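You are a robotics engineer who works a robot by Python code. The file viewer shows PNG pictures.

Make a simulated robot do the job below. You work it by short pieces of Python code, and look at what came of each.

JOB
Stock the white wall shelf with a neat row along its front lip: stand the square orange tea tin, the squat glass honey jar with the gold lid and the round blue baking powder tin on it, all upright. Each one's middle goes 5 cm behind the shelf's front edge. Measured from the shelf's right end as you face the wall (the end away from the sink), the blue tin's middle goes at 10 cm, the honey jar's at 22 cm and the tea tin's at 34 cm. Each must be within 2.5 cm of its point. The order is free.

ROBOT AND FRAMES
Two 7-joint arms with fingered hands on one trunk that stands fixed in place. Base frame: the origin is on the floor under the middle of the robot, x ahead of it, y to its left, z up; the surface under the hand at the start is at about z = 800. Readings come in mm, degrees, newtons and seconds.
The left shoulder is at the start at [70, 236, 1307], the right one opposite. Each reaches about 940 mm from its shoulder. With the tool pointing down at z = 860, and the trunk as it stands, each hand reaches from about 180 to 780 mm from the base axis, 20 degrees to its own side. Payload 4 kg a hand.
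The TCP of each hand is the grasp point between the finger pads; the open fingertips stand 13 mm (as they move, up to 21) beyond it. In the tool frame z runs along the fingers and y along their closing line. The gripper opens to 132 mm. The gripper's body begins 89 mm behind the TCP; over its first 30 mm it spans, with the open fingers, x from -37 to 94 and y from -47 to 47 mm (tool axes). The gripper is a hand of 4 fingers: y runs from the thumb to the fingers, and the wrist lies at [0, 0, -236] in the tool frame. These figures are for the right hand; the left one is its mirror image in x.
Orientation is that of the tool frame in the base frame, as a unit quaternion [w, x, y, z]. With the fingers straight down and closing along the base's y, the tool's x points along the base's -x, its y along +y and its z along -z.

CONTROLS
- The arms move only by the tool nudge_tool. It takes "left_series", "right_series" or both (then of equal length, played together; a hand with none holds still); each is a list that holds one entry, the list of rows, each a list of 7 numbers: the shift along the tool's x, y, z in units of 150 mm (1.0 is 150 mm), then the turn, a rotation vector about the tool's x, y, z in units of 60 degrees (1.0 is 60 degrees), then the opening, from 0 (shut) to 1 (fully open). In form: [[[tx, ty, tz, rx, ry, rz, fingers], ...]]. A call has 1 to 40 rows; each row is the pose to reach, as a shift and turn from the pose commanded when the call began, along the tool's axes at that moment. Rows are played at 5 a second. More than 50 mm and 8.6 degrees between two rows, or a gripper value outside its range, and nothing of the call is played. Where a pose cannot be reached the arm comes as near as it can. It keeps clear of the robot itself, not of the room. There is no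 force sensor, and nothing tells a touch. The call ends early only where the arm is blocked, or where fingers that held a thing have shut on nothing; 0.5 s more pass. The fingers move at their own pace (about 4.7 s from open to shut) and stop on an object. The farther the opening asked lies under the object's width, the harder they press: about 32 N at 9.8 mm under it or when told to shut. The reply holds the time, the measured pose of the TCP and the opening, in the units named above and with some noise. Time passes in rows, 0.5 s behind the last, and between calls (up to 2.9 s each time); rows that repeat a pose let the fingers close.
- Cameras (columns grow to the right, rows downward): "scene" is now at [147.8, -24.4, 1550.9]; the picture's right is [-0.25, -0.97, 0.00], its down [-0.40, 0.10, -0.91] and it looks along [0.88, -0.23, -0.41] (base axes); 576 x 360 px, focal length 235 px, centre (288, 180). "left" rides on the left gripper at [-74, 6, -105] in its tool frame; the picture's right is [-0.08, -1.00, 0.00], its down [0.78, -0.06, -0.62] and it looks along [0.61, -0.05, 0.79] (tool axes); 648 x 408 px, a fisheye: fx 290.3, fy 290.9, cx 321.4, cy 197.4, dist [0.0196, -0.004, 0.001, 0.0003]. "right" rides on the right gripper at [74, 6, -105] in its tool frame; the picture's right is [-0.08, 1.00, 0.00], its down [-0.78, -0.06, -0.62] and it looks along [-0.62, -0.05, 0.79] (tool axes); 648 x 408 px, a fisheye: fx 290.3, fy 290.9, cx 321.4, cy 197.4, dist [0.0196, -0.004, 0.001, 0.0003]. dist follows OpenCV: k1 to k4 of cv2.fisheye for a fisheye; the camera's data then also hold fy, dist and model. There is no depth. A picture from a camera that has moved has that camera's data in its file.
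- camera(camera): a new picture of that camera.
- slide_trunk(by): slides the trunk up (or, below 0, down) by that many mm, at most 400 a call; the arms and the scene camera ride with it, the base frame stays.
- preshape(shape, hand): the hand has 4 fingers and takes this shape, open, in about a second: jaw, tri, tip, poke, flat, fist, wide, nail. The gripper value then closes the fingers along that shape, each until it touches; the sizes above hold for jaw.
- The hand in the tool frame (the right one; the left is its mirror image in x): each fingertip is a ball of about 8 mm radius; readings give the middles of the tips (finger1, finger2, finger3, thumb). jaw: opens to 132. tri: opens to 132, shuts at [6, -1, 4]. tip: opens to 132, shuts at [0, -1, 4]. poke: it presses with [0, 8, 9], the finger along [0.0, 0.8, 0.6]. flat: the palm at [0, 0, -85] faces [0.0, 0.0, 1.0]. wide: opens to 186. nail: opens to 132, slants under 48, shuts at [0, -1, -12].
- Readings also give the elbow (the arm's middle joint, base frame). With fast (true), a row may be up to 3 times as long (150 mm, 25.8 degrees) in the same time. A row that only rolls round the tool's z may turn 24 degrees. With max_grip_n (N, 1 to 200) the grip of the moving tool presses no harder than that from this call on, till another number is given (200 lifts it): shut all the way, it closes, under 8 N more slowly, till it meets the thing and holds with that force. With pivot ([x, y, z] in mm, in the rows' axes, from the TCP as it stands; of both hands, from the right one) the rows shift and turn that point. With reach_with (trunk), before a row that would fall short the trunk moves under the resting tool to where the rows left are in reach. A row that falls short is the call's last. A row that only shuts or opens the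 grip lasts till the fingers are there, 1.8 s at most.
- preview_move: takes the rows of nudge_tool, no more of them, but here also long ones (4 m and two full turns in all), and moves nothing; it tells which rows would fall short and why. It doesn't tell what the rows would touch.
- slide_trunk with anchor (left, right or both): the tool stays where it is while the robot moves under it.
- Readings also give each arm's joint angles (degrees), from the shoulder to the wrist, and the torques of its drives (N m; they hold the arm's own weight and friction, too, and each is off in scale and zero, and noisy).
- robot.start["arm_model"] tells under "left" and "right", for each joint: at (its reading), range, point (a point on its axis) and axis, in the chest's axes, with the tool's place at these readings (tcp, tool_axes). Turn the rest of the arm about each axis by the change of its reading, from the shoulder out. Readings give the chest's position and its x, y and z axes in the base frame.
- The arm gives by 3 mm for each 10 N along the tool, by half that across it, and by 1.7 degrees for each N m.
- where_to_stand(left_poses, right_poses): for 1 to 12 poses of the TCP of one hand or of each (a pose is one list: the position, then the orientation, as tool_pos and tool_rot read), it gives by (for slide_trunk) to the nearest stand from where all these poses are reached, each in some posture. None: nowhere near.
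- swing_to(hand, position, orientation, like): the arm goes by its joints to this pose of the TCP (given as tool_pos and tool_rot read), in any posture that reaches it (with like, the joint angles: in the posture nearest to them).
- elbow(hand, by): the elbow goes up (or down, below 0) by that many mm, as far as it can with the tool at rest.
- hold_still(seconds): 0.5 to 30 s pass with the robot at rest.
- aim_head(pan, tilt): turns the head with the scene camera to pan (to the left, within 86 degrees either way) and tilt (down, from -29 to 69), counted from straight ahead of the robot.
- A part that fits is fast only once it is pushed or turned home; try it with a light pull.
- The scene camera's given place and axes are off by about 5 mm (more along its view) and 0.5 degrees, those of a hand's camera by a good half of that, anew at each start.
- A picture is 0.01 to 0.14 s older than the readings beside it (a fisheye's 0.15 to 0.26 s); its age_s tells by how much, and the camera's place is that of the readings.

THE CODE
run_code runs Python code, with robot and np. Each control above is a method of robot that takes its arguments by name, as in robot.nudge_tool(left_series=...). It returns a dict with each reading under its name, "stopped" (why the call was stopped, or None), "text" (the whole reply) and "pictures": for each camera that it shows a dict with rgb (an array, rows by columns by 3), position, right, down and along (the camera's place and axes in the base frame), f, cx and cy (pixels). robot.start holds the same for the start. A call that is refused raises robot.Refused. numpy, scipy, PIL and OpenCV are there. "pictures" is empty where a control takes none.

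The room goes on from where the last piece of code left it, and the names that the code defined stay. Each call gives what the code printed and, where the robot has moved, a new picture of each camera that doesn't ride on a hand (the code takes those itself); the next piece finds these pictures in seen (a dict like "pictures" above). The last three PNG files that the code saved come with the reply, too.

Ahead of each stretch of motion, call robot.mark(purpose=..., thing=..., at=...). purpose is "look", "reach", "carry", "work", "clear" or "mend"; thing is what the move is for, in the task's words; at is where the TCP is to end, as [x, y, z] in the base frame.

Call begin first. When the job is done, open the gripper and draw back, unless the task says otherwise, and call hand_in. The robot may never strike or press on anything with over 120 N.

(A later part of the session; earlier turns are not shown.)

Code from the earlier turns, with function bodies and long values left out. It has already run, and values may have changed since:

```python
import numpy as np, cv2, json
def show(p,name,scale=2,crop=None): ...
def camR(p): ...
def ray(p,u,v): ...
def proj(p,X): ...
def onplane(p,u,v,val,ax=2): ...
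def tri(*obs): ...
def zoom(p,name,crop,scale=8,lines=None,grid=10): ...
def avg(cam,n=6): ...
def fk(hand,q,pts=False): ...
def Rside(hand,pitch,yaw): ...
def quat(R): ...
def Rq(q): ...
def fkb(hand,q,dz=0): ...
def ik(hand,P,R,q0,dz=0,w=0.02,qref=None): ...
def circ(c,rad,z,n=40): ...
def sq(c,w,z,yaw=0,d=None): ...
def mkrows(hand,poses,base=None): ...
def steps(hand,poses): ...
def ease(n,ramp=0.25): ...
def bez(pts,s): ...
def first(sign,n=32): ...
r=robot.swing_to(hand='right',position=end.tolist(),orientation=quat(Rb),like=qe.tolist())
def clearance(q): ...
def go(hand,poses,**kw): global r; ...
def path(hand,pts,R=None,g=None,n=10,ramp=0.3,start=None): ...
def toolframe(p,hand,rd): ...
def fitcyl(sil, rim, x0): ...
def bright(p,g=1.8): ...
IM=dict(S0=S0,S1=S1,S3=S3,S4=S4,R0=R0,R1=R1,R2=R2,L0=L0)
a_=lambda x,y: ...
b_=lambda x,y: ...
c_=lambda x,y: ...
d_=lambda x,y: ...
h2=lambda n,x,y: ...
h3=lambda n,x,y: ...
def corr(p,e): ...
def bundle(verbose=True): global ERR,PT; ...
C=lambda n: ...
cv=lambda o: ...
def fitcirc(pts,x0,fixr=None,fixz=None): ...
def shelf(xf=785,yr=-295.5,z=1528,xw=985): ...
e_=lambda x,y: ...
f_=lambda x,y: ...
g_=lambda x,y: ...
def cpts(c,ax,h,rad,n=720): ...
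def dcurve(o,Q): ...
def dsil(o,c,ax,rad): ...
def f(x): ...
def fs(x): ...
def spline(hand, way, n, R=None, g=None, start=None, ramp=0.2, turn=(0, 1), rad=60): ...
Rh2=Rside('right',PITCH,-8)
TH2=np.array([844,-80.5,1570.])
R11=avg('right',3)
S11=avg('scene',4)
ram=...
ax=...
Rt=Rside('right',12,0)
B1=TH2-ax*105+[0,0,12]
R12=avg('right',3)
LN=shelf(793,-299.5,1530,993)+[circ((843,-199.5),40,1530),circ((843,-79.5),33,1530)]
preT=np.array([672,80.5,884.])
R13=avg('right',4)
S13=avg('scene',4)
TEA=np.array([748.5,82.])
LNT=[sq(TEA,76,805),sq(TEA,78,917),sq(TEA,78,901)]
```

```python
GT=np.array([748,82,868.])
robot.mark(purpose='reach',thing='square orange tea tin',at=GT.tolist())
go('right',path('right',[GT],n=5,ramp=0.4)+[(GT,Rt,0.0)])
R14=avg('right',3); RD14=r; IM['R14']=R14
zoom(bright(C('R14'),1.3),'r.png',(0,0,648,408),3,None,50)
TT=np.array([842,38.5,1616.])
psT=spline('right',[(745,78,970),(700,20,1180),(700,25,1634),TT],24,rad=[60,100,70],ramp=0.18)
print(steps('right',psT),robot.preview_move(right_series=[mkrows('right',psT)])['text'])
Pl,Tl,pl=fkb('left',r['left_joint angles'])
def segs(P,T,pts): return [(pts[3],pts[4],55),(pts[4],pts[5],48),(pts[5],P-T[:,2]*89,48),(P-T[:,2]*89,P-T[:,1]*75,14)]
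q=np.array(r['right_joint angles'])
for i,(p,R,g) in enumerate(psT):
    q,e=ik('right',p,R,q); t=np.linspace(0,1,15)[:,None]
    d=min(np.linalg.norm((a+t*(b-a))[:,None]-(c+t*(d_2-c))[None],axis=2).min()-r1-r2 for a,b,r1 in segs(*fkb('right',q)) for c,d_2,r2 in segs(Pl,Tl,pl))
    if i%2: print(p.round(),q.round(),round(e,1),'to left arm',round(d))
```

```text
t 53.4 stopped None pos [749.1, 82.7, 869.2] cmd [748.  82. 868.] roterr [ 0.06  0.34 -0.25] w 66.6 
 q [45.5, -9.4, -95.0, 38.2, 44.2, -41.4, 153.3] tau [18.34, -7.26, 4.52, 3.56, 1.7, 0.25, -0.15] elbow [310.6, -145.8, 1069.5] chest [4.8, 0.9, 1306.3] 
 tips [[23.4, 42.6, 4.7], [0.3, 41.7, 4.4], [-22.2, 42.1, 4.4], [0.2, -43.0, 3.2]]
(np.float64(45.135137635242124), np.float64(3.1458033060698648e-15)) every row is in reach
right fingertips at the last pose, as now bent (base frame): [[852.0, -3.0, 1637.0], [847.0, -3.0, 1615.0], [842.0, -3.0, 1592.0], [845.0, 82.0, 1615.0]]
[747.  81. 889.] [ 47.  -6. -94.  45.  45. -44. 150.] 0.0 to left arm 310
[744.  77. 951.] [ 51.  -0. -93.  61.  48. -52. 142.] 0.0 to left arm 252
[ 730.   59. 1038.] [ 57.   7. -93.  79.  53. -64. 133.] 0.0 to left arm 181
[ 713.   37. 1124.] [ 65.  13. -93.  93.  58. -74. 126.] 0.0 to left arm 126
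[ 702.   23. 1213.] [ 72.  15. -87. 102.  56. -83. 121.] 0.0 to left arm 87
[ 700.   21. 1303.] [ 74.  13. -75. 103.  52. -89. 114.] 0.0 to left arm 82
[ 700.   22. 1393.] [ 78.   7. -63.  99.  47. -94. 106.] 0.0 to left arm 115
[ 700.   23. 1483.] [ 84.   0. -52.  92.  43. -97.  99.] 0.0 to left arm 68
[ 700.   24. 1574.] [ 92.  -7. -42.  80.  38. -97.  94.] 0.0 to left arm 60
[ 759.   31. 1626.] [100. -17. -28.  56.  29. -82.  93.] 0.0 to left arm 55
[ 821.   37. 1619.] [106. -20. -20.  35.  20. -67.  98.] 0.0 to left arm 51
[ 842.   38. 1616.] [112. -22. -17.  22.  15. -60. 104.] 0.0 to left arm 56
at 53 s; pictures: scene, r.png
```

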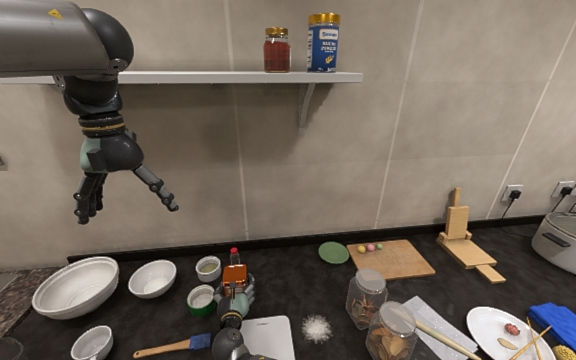

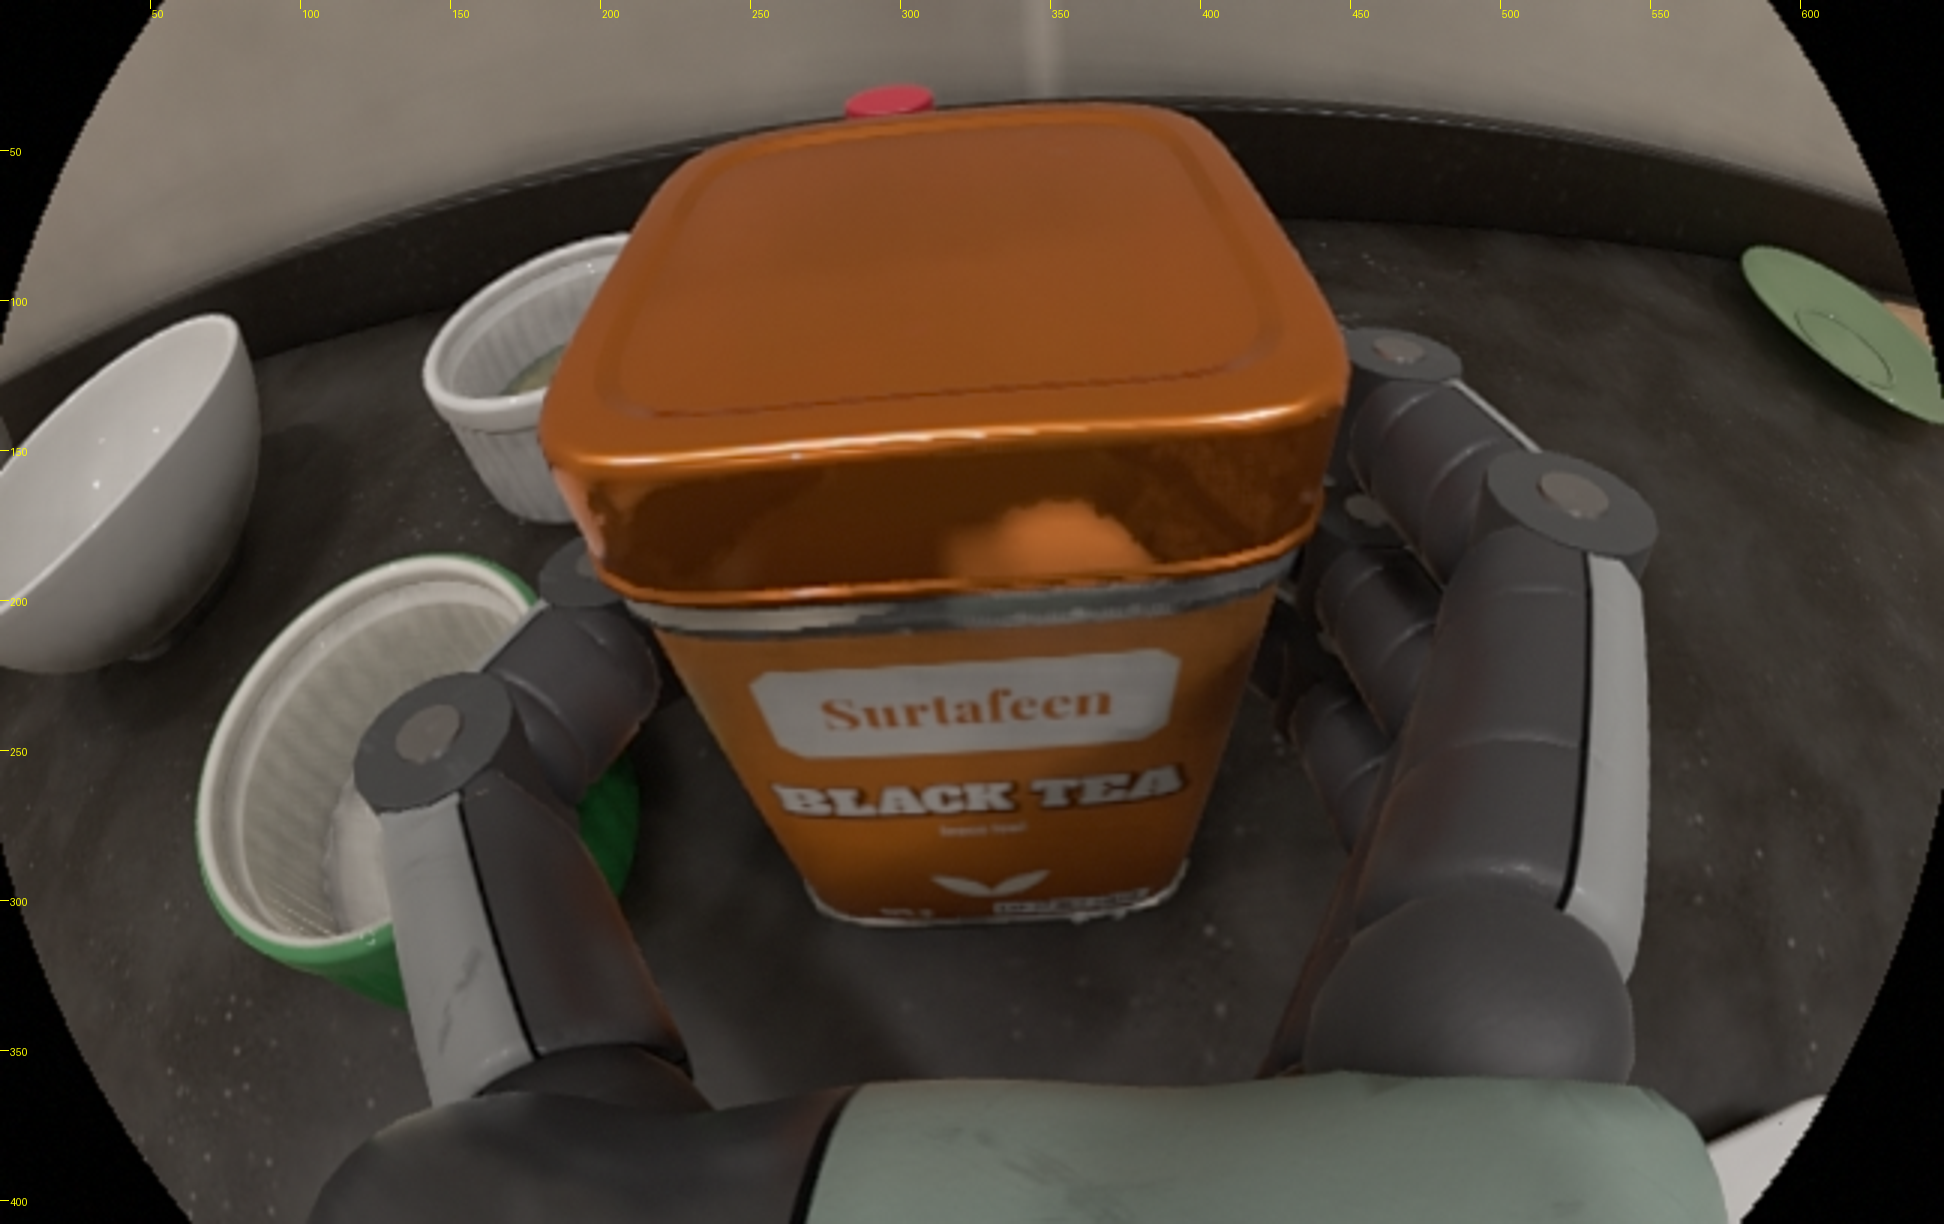

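```python
TT=np.array([842,40,1616.])
robot.mark(purpose='carry',thing='square orange tea tin',at=[842,40,1597])
go('right',spline('right',[(745,78,970),(700,20,1180),(700,28,1634),TT],24,rad=[60,100,70],ramp=0.2))
R15=avg('right',3); RD15=r; IM['R15']=R15; S15=avg('scene',3); IM['S15']=S15
LN=shelf(793,-299.5,1530,993)+[sq(np.array([843,40.5]),75,1553),circ((843,-79.5),33,1530)]
zoom(bright(C('R15'),1.2),'r.png',(0,0,648,408),3,LN,50); zoom(C('S15'),'s.png',(170,0,370,100),8)
```

```text
t 58.8 stopped None pos [843.3, 42.7, 1619.0] cmd [ 842.   40. 1616.] roterr [-0.22  0.09  0.27] w 66.5 
 q [112.0, -21.3, -18.2, 22.4, 12.9, -60.5, 105.6] tau [24.47, 4.2, 1.46, 8.55, 0.59, 1.47, -0.09] elbow [352.0, -99.4, 1453.6] chest [5.1, 0.9, 1306.0] 
 tips [[23.4, 42.6, 4.7], [0.3, 41.7, 4.4], [-22.2, 42.1, 4.4], [0.2, -43.0, 3.2]]
at 59 s; pictures: scene, r.png, s.png
```

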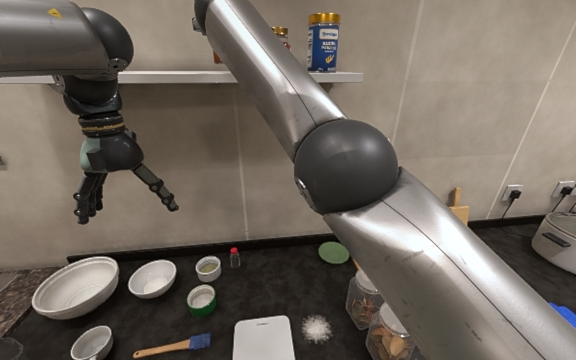

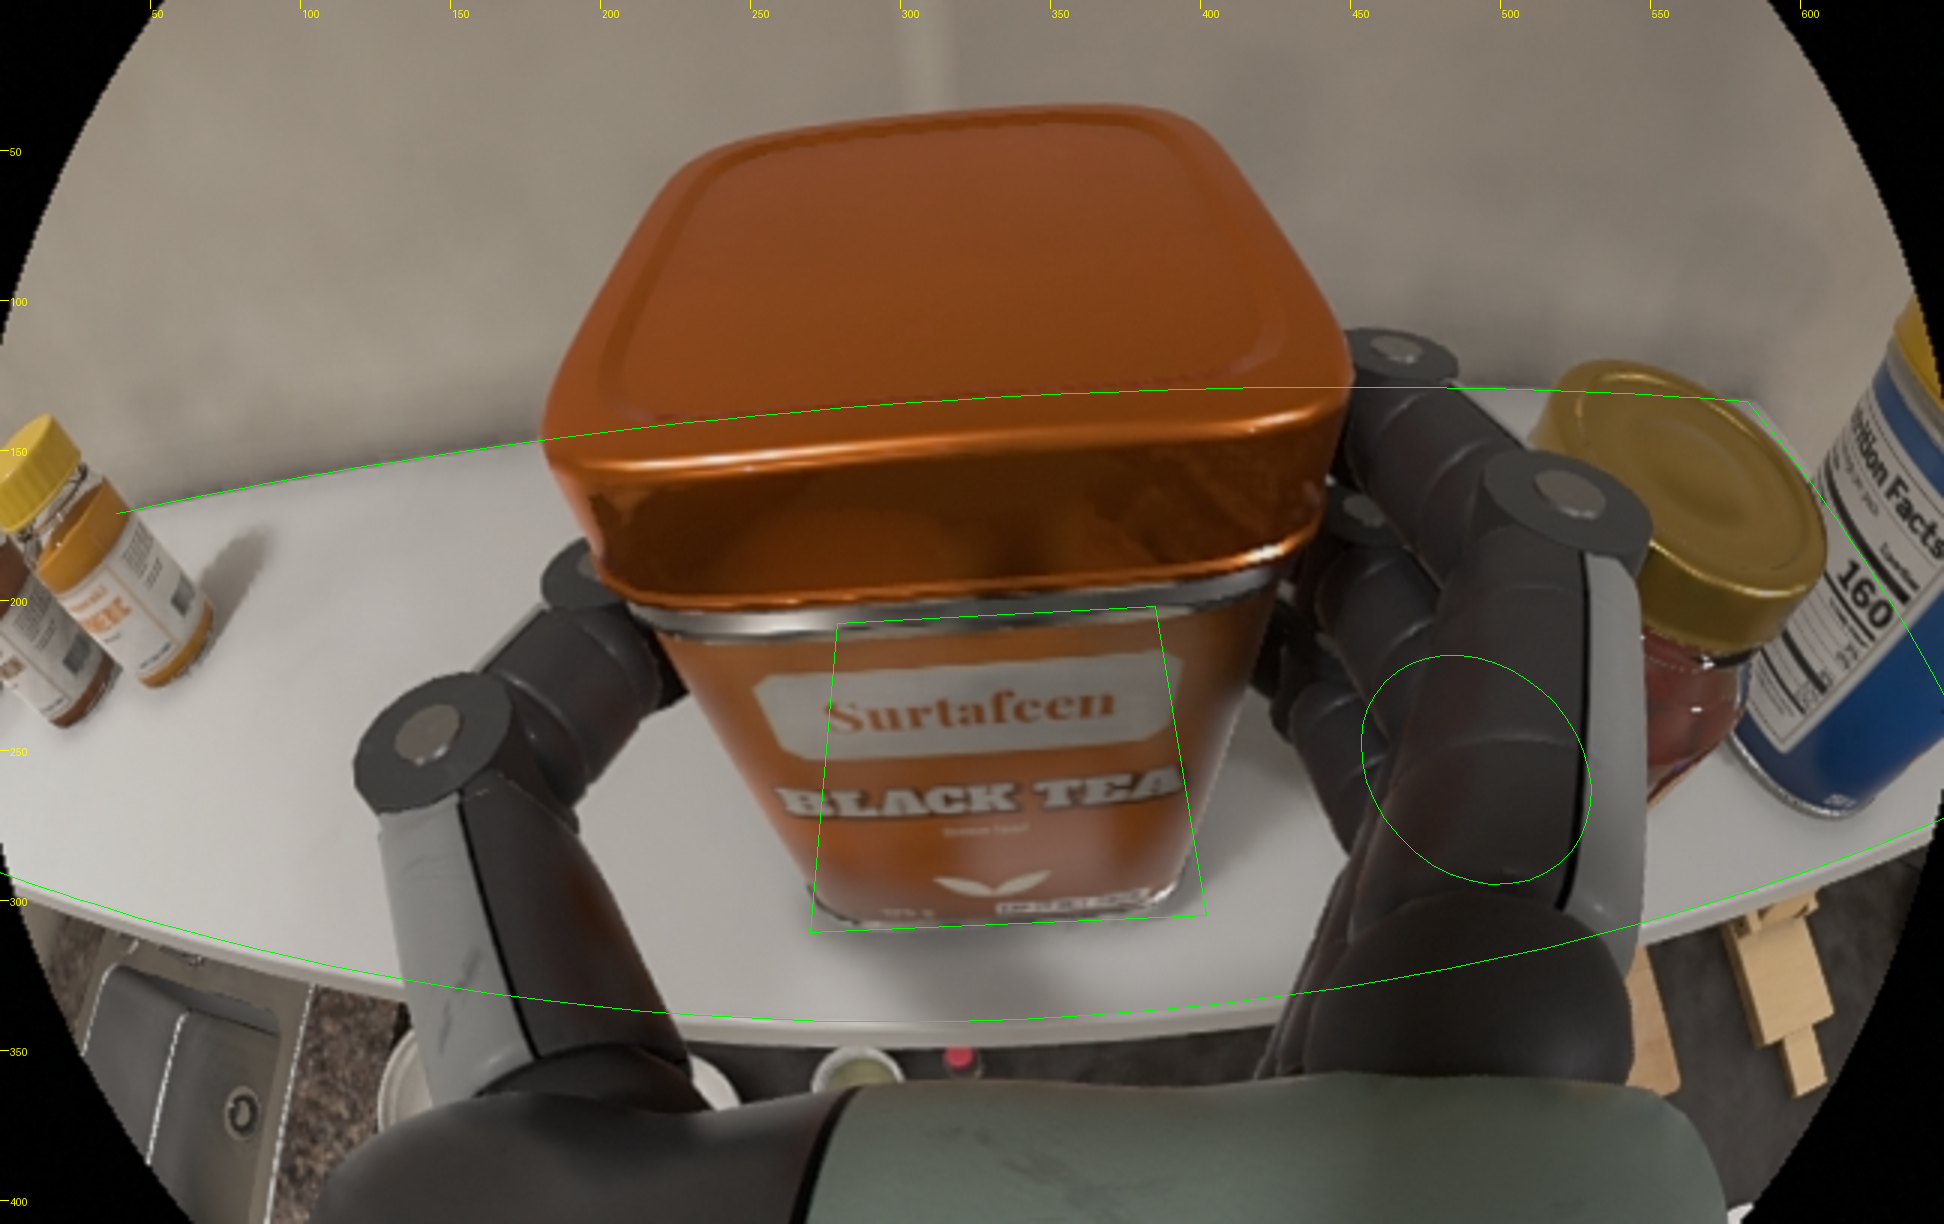

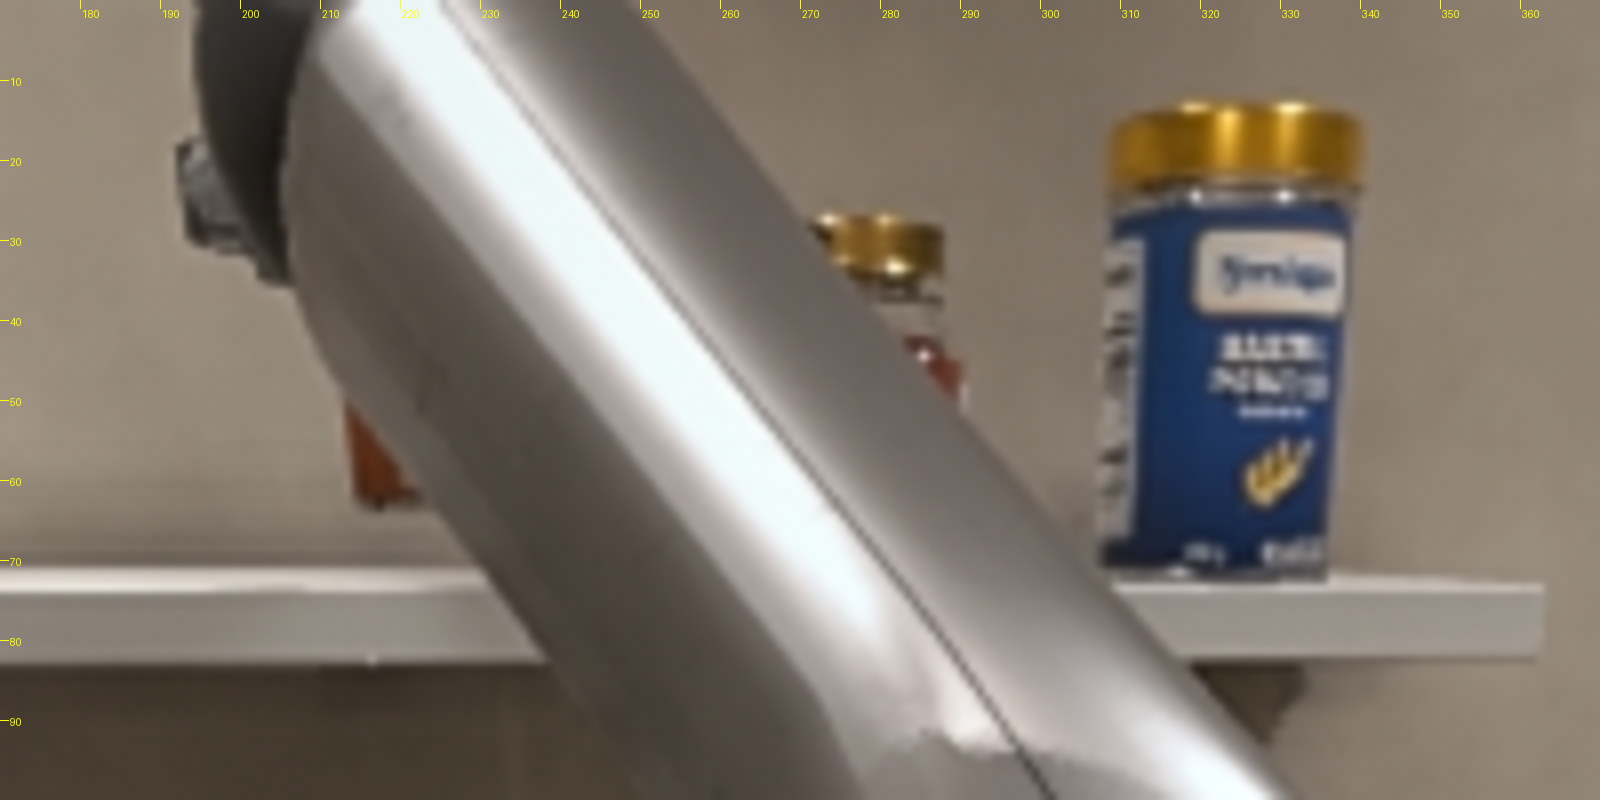

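```python
TT2=np.array([842,40,1594.5])
robot.mark(purpose='carry',thing='square orange tea tin',at=TT2.tolist())
go('right',[(TT2+[0,0,d],Rt,0.0) for d in (15,7,2.5,0)])
R16=avg('right',2); IM['R16']=R16; S16=avg('scene',3); IM['S16']=S16
LN=shelf(793,-299.5,1530,993)+[sq(np.array([843,40.5]),75,1531)]
zoom(bright(C('R16'),1.2),'r.png',(0,0,648,408),2,LN,50); zoom(C('S16'),'s.png',(170,0,370,100),8)
```

```text
t 59.9 stopped None pos [843.5, 41.5, 1597.5] cmd [ 842.    40.  1594.5] roterr [-0.16 -0.07  0.02] w 66.5 
 q [104.6, -18.8, -23.1, 34.2, 12.5, -65.2, 107.6] tau [22.32, 1.01, 2.42, 5.84, 0.15, 0.47, -0.15] elbow [374.2, -111.9, 1415.9] chest [5.4, 0.7, 1305.8] 
 tips [[23.4, 42.6, 4.7], [0.3, 41.7, 4.4], [-22.2, 42.1, 4.4], [0.2, -43.0, 3.2]]
at 60 s; pictures: scene, r.png, s.png
```

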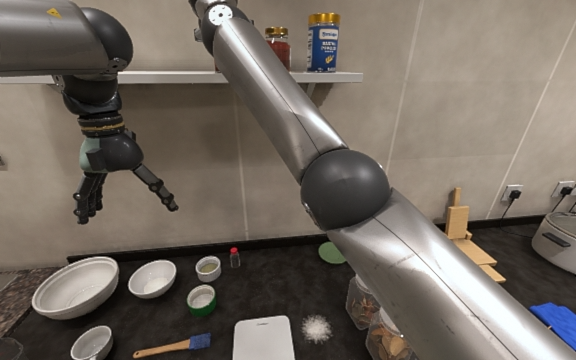

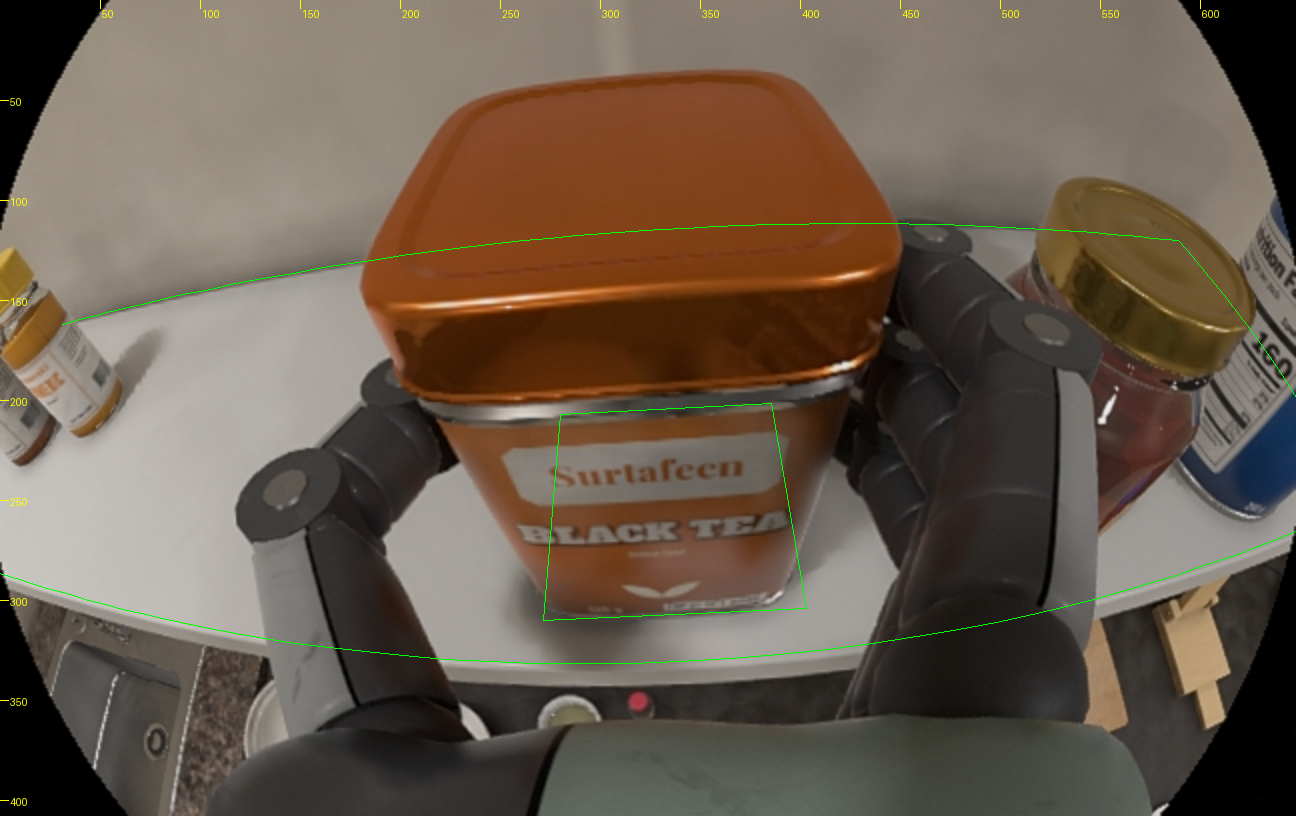

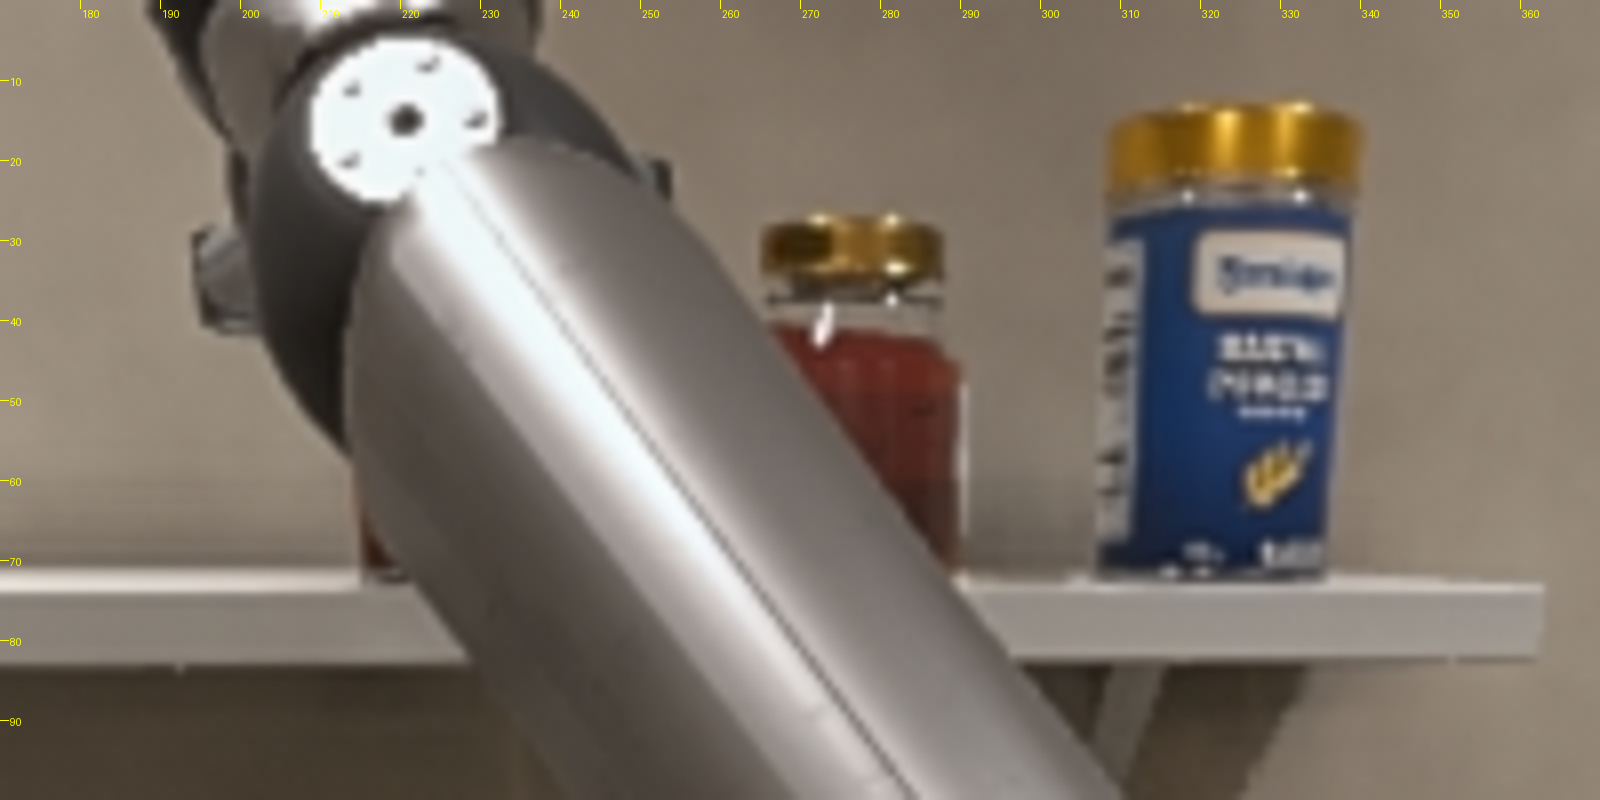

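```python
END=np.array([655,-50,1612.])
robot.mark(purpose='clear',thing='square orange tea tin',at=END.tolist())
go('right',[(TT2,Rt,0.71)])
assert r['right_gripper_width']>87
go('right',spline('right',[(710,40,1608),END],10,g=0.9,turn=(0.45,1),rad=[35],ramp=0.35))
R17=avg('right',4); IM['R17']=R17; S17=avg('scene',4); IM['S17']=S17
LN=shelf(793,-299.5,1530,993)+[sq(np.array([843,40.5]),75,1531),circ((843,-199.5),40,1531),circ((843,-79.5),33,1531)]
zoom(bright(C('R17'),1.2),'r.png',(0,0,648,408),3,LN,50); show(S17,'s.png',3)
```

```text
t 62.3 stopped None pos [842.2, 39.1, 1594.0] cmd [ 842.    40.  1594.5] roterr [-0.13 -0.07  0.34] w 93.3 
 q [103.7, -18.5, -23.3, 35.8, 12.8, -65.9, 107.2] tau [24.07, 1.68, 2.33, 6.15, 0.47, 0.89, -0.08] elbow [378.9, -112.3, 1411.1] chest [5.8, 0.6, 1305.7] 
 tips [[22.6, 54.3, 5.8], [-0.2, 54.3, 4.5], [-22.5, 54.9, 5.7], [0.4, -56.1, 3.1]]
t 65.5 stopped None pos [654.3, -50.6, 1612.0] cmd [ 655.  -50. 1612.] roterr [-0.13 -0.07  0.34] w 120.0 
 q [92.1, -1.2, -31.9, 92.4, 23.6, -106.1, 98.4] tau [20.32, -0.51, 5.36, 0.72, 0.17, 1.01, -0.16] elbow [417.8, -208.6, 1347.9] chest [5.3, 0.3, 1305.7] 
 tips [[22.7, 66.4, 5.8], [0.2, 68.0, 5.5], [-24.0, 68.5, 6.1], [-0.9, -69.2, 3.9]]
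at 65 s; pictures: scene, r.png, s.png
```

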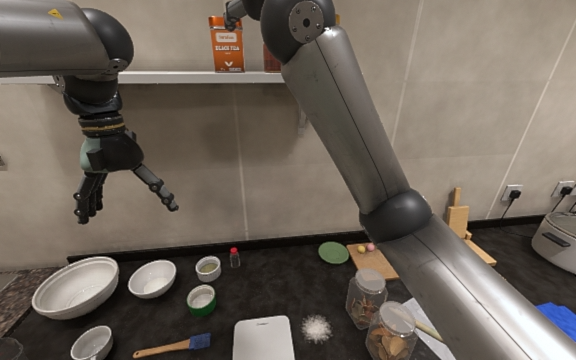

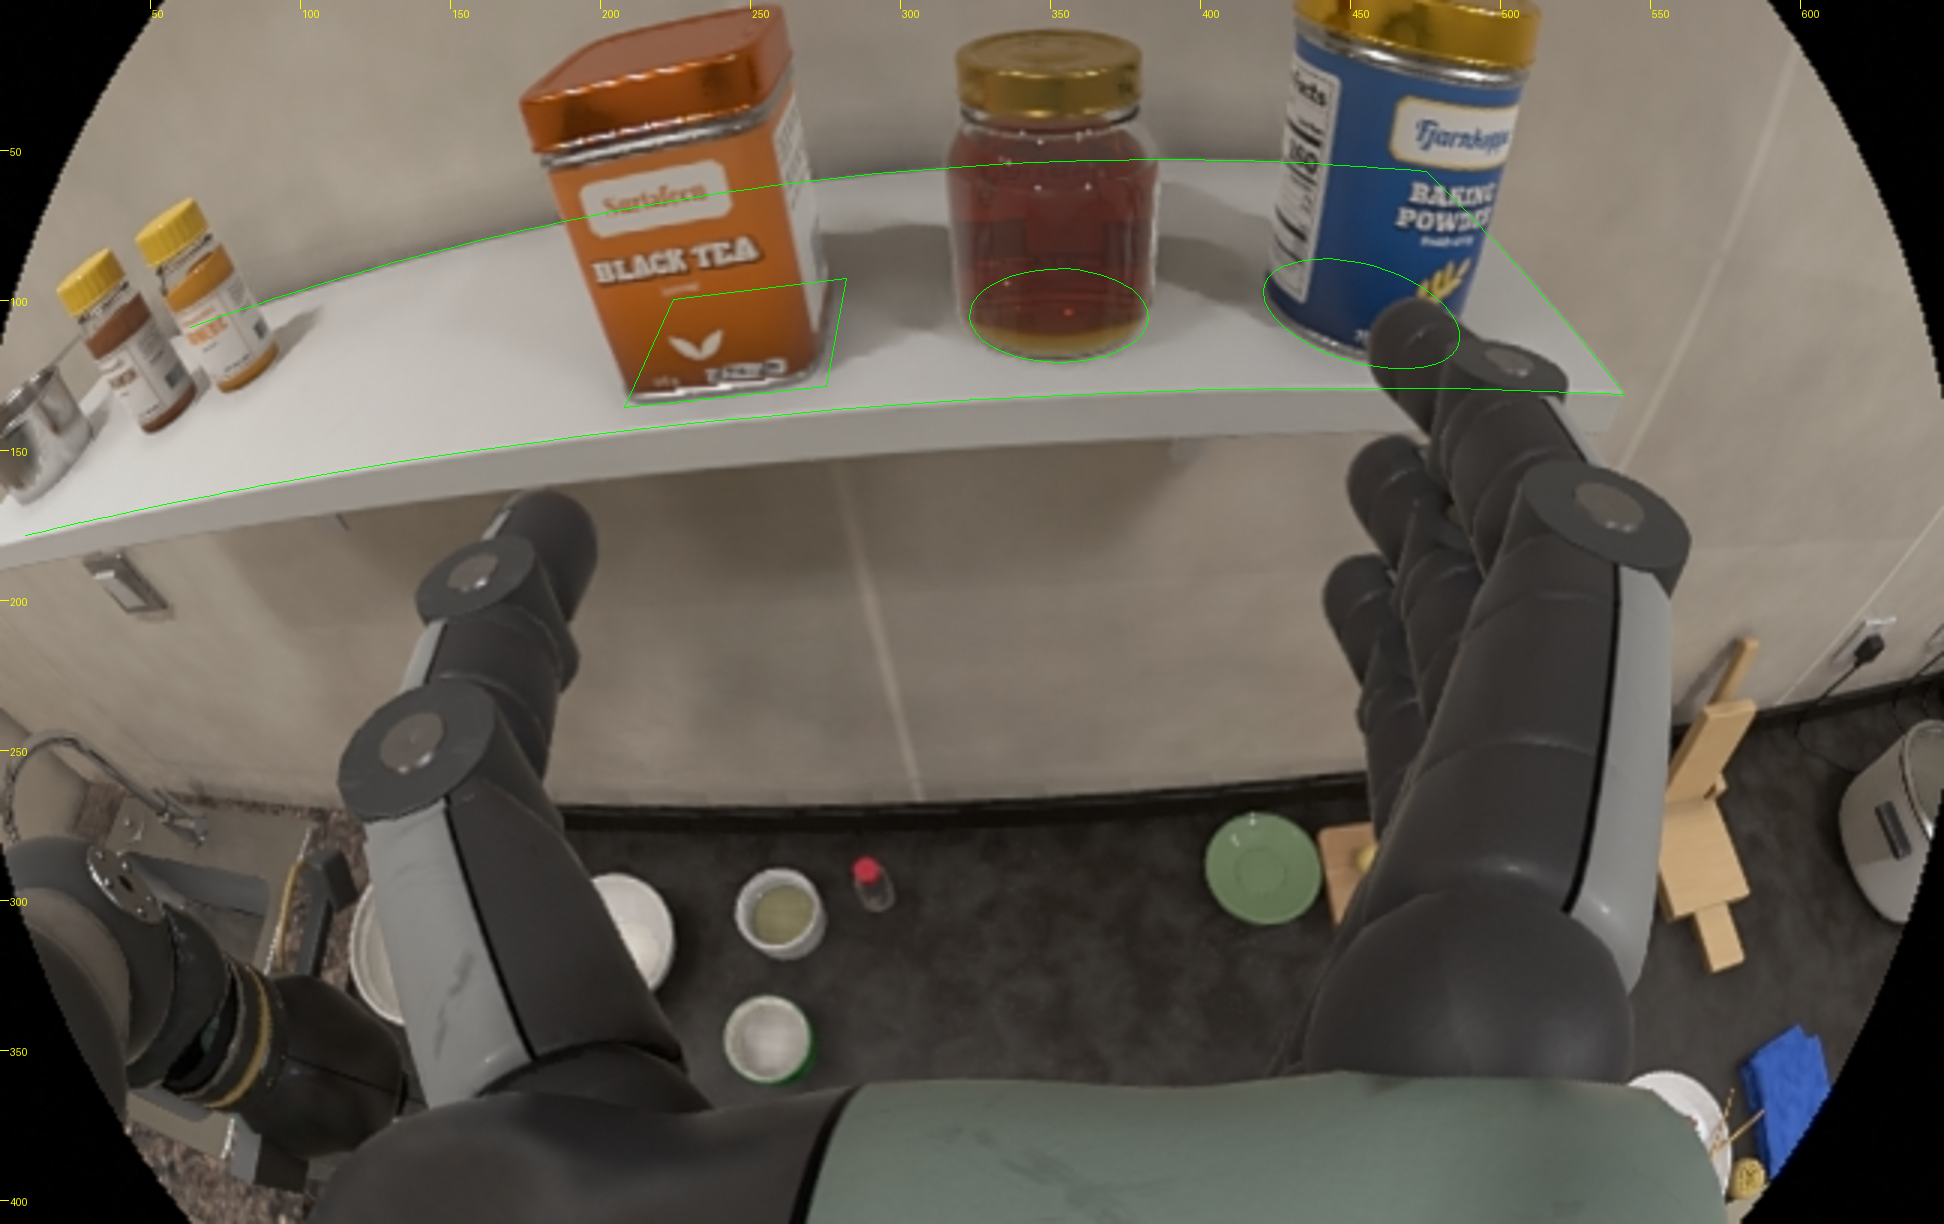

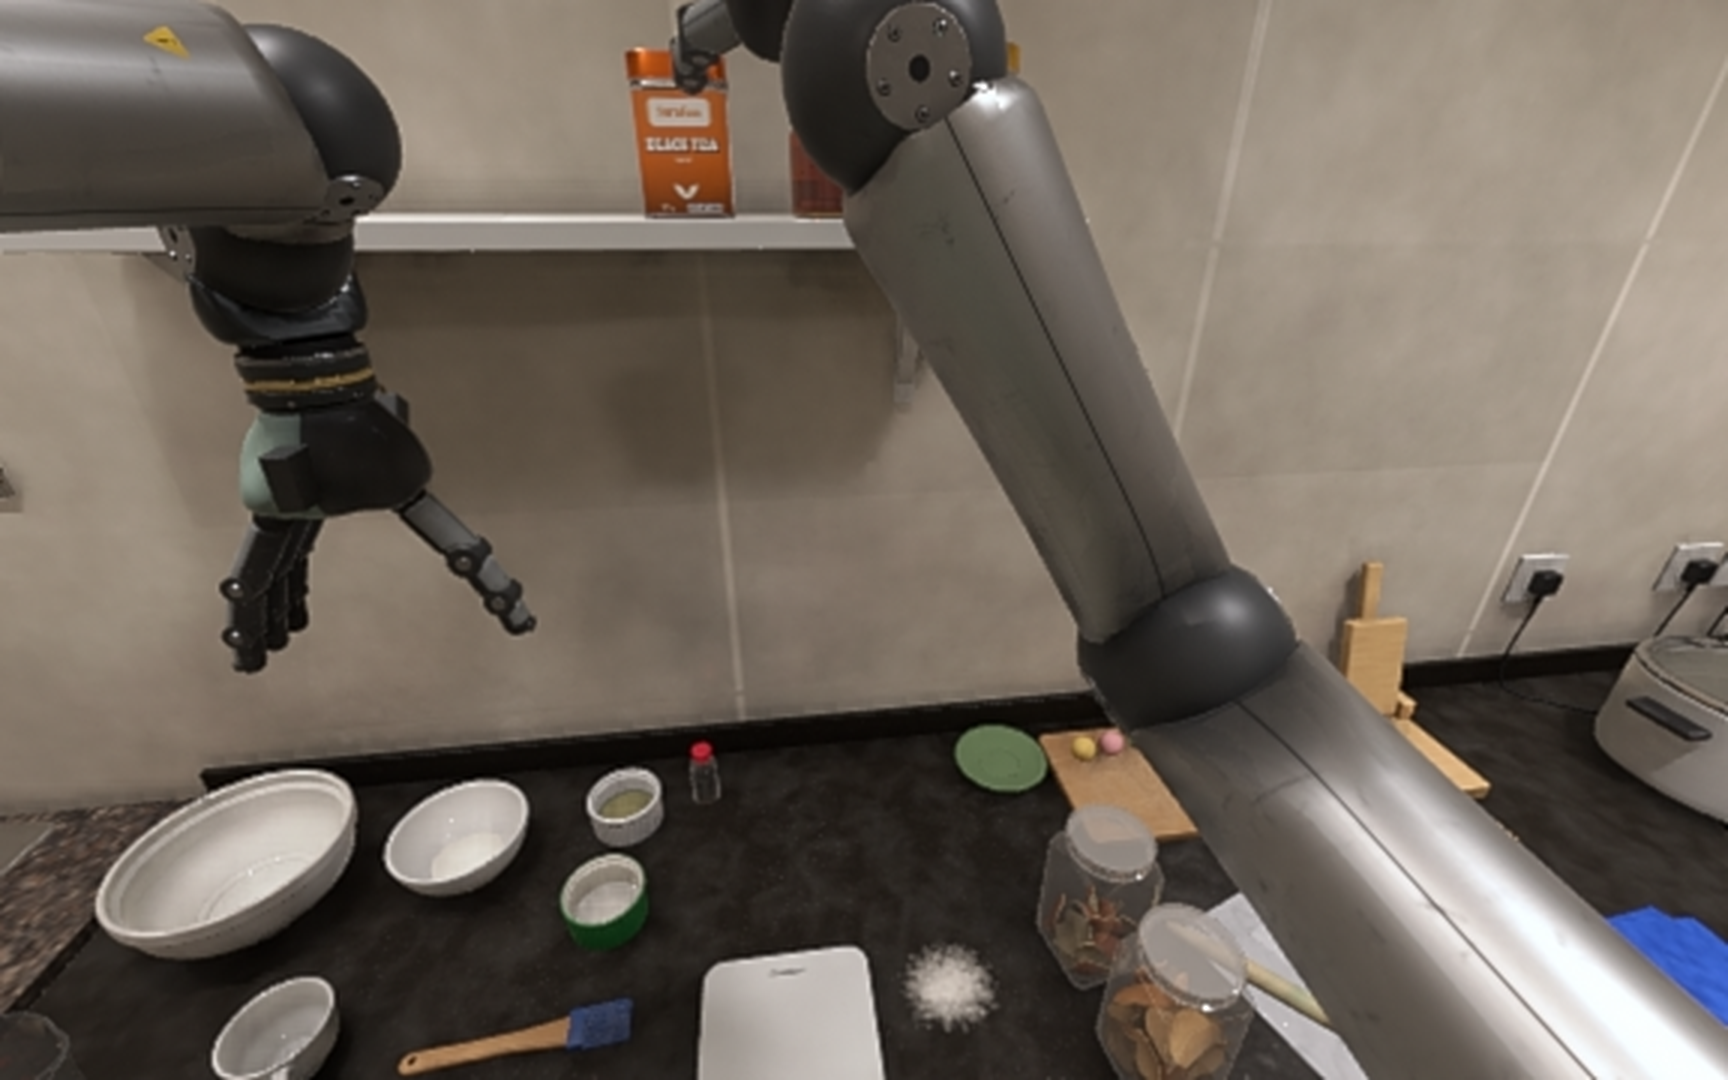

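```python
cn,res=tri(cv(h3('R17',1623,395)),cv(h3('R12',1685,403)),cv(h3('R11',1869,675)),cv(h3('S13',1087,221))); print('corner',cn,res)
def ymid(n,a,b,v,x): return np.mean([onplane(C(n),u/3,v/3,x,0)[1] for u in (a,b)])
for nm,y,fr_,rad in (('blue',ymid('S13',920,1007,210,843),(1355,358),39),('honey',ymid('S13',793,870,200,843),(1058,360),33),('tea',ymid('S17',644,735,210,815),(720,397),37.5)):
    print(nm,'from right end',round(y-cn[1]),'behind edge',round(onplane(C('R17'),fr_[0]/3,fr_[1]/3,cn[2])[0]+rad-cn[0]))
```

```text
corner [ 790.92  -297.304 1531.694] [0.7, 0.6, 2.3, 1.9]
blue from right end 97 behind edge 57
honey from right end 218 behind edge 53
tea from right end 339 behind edge 51
at 65 s; pictures: none, as the robot has not moved
```

Request:
hand_in()

```text
Handed in.
```

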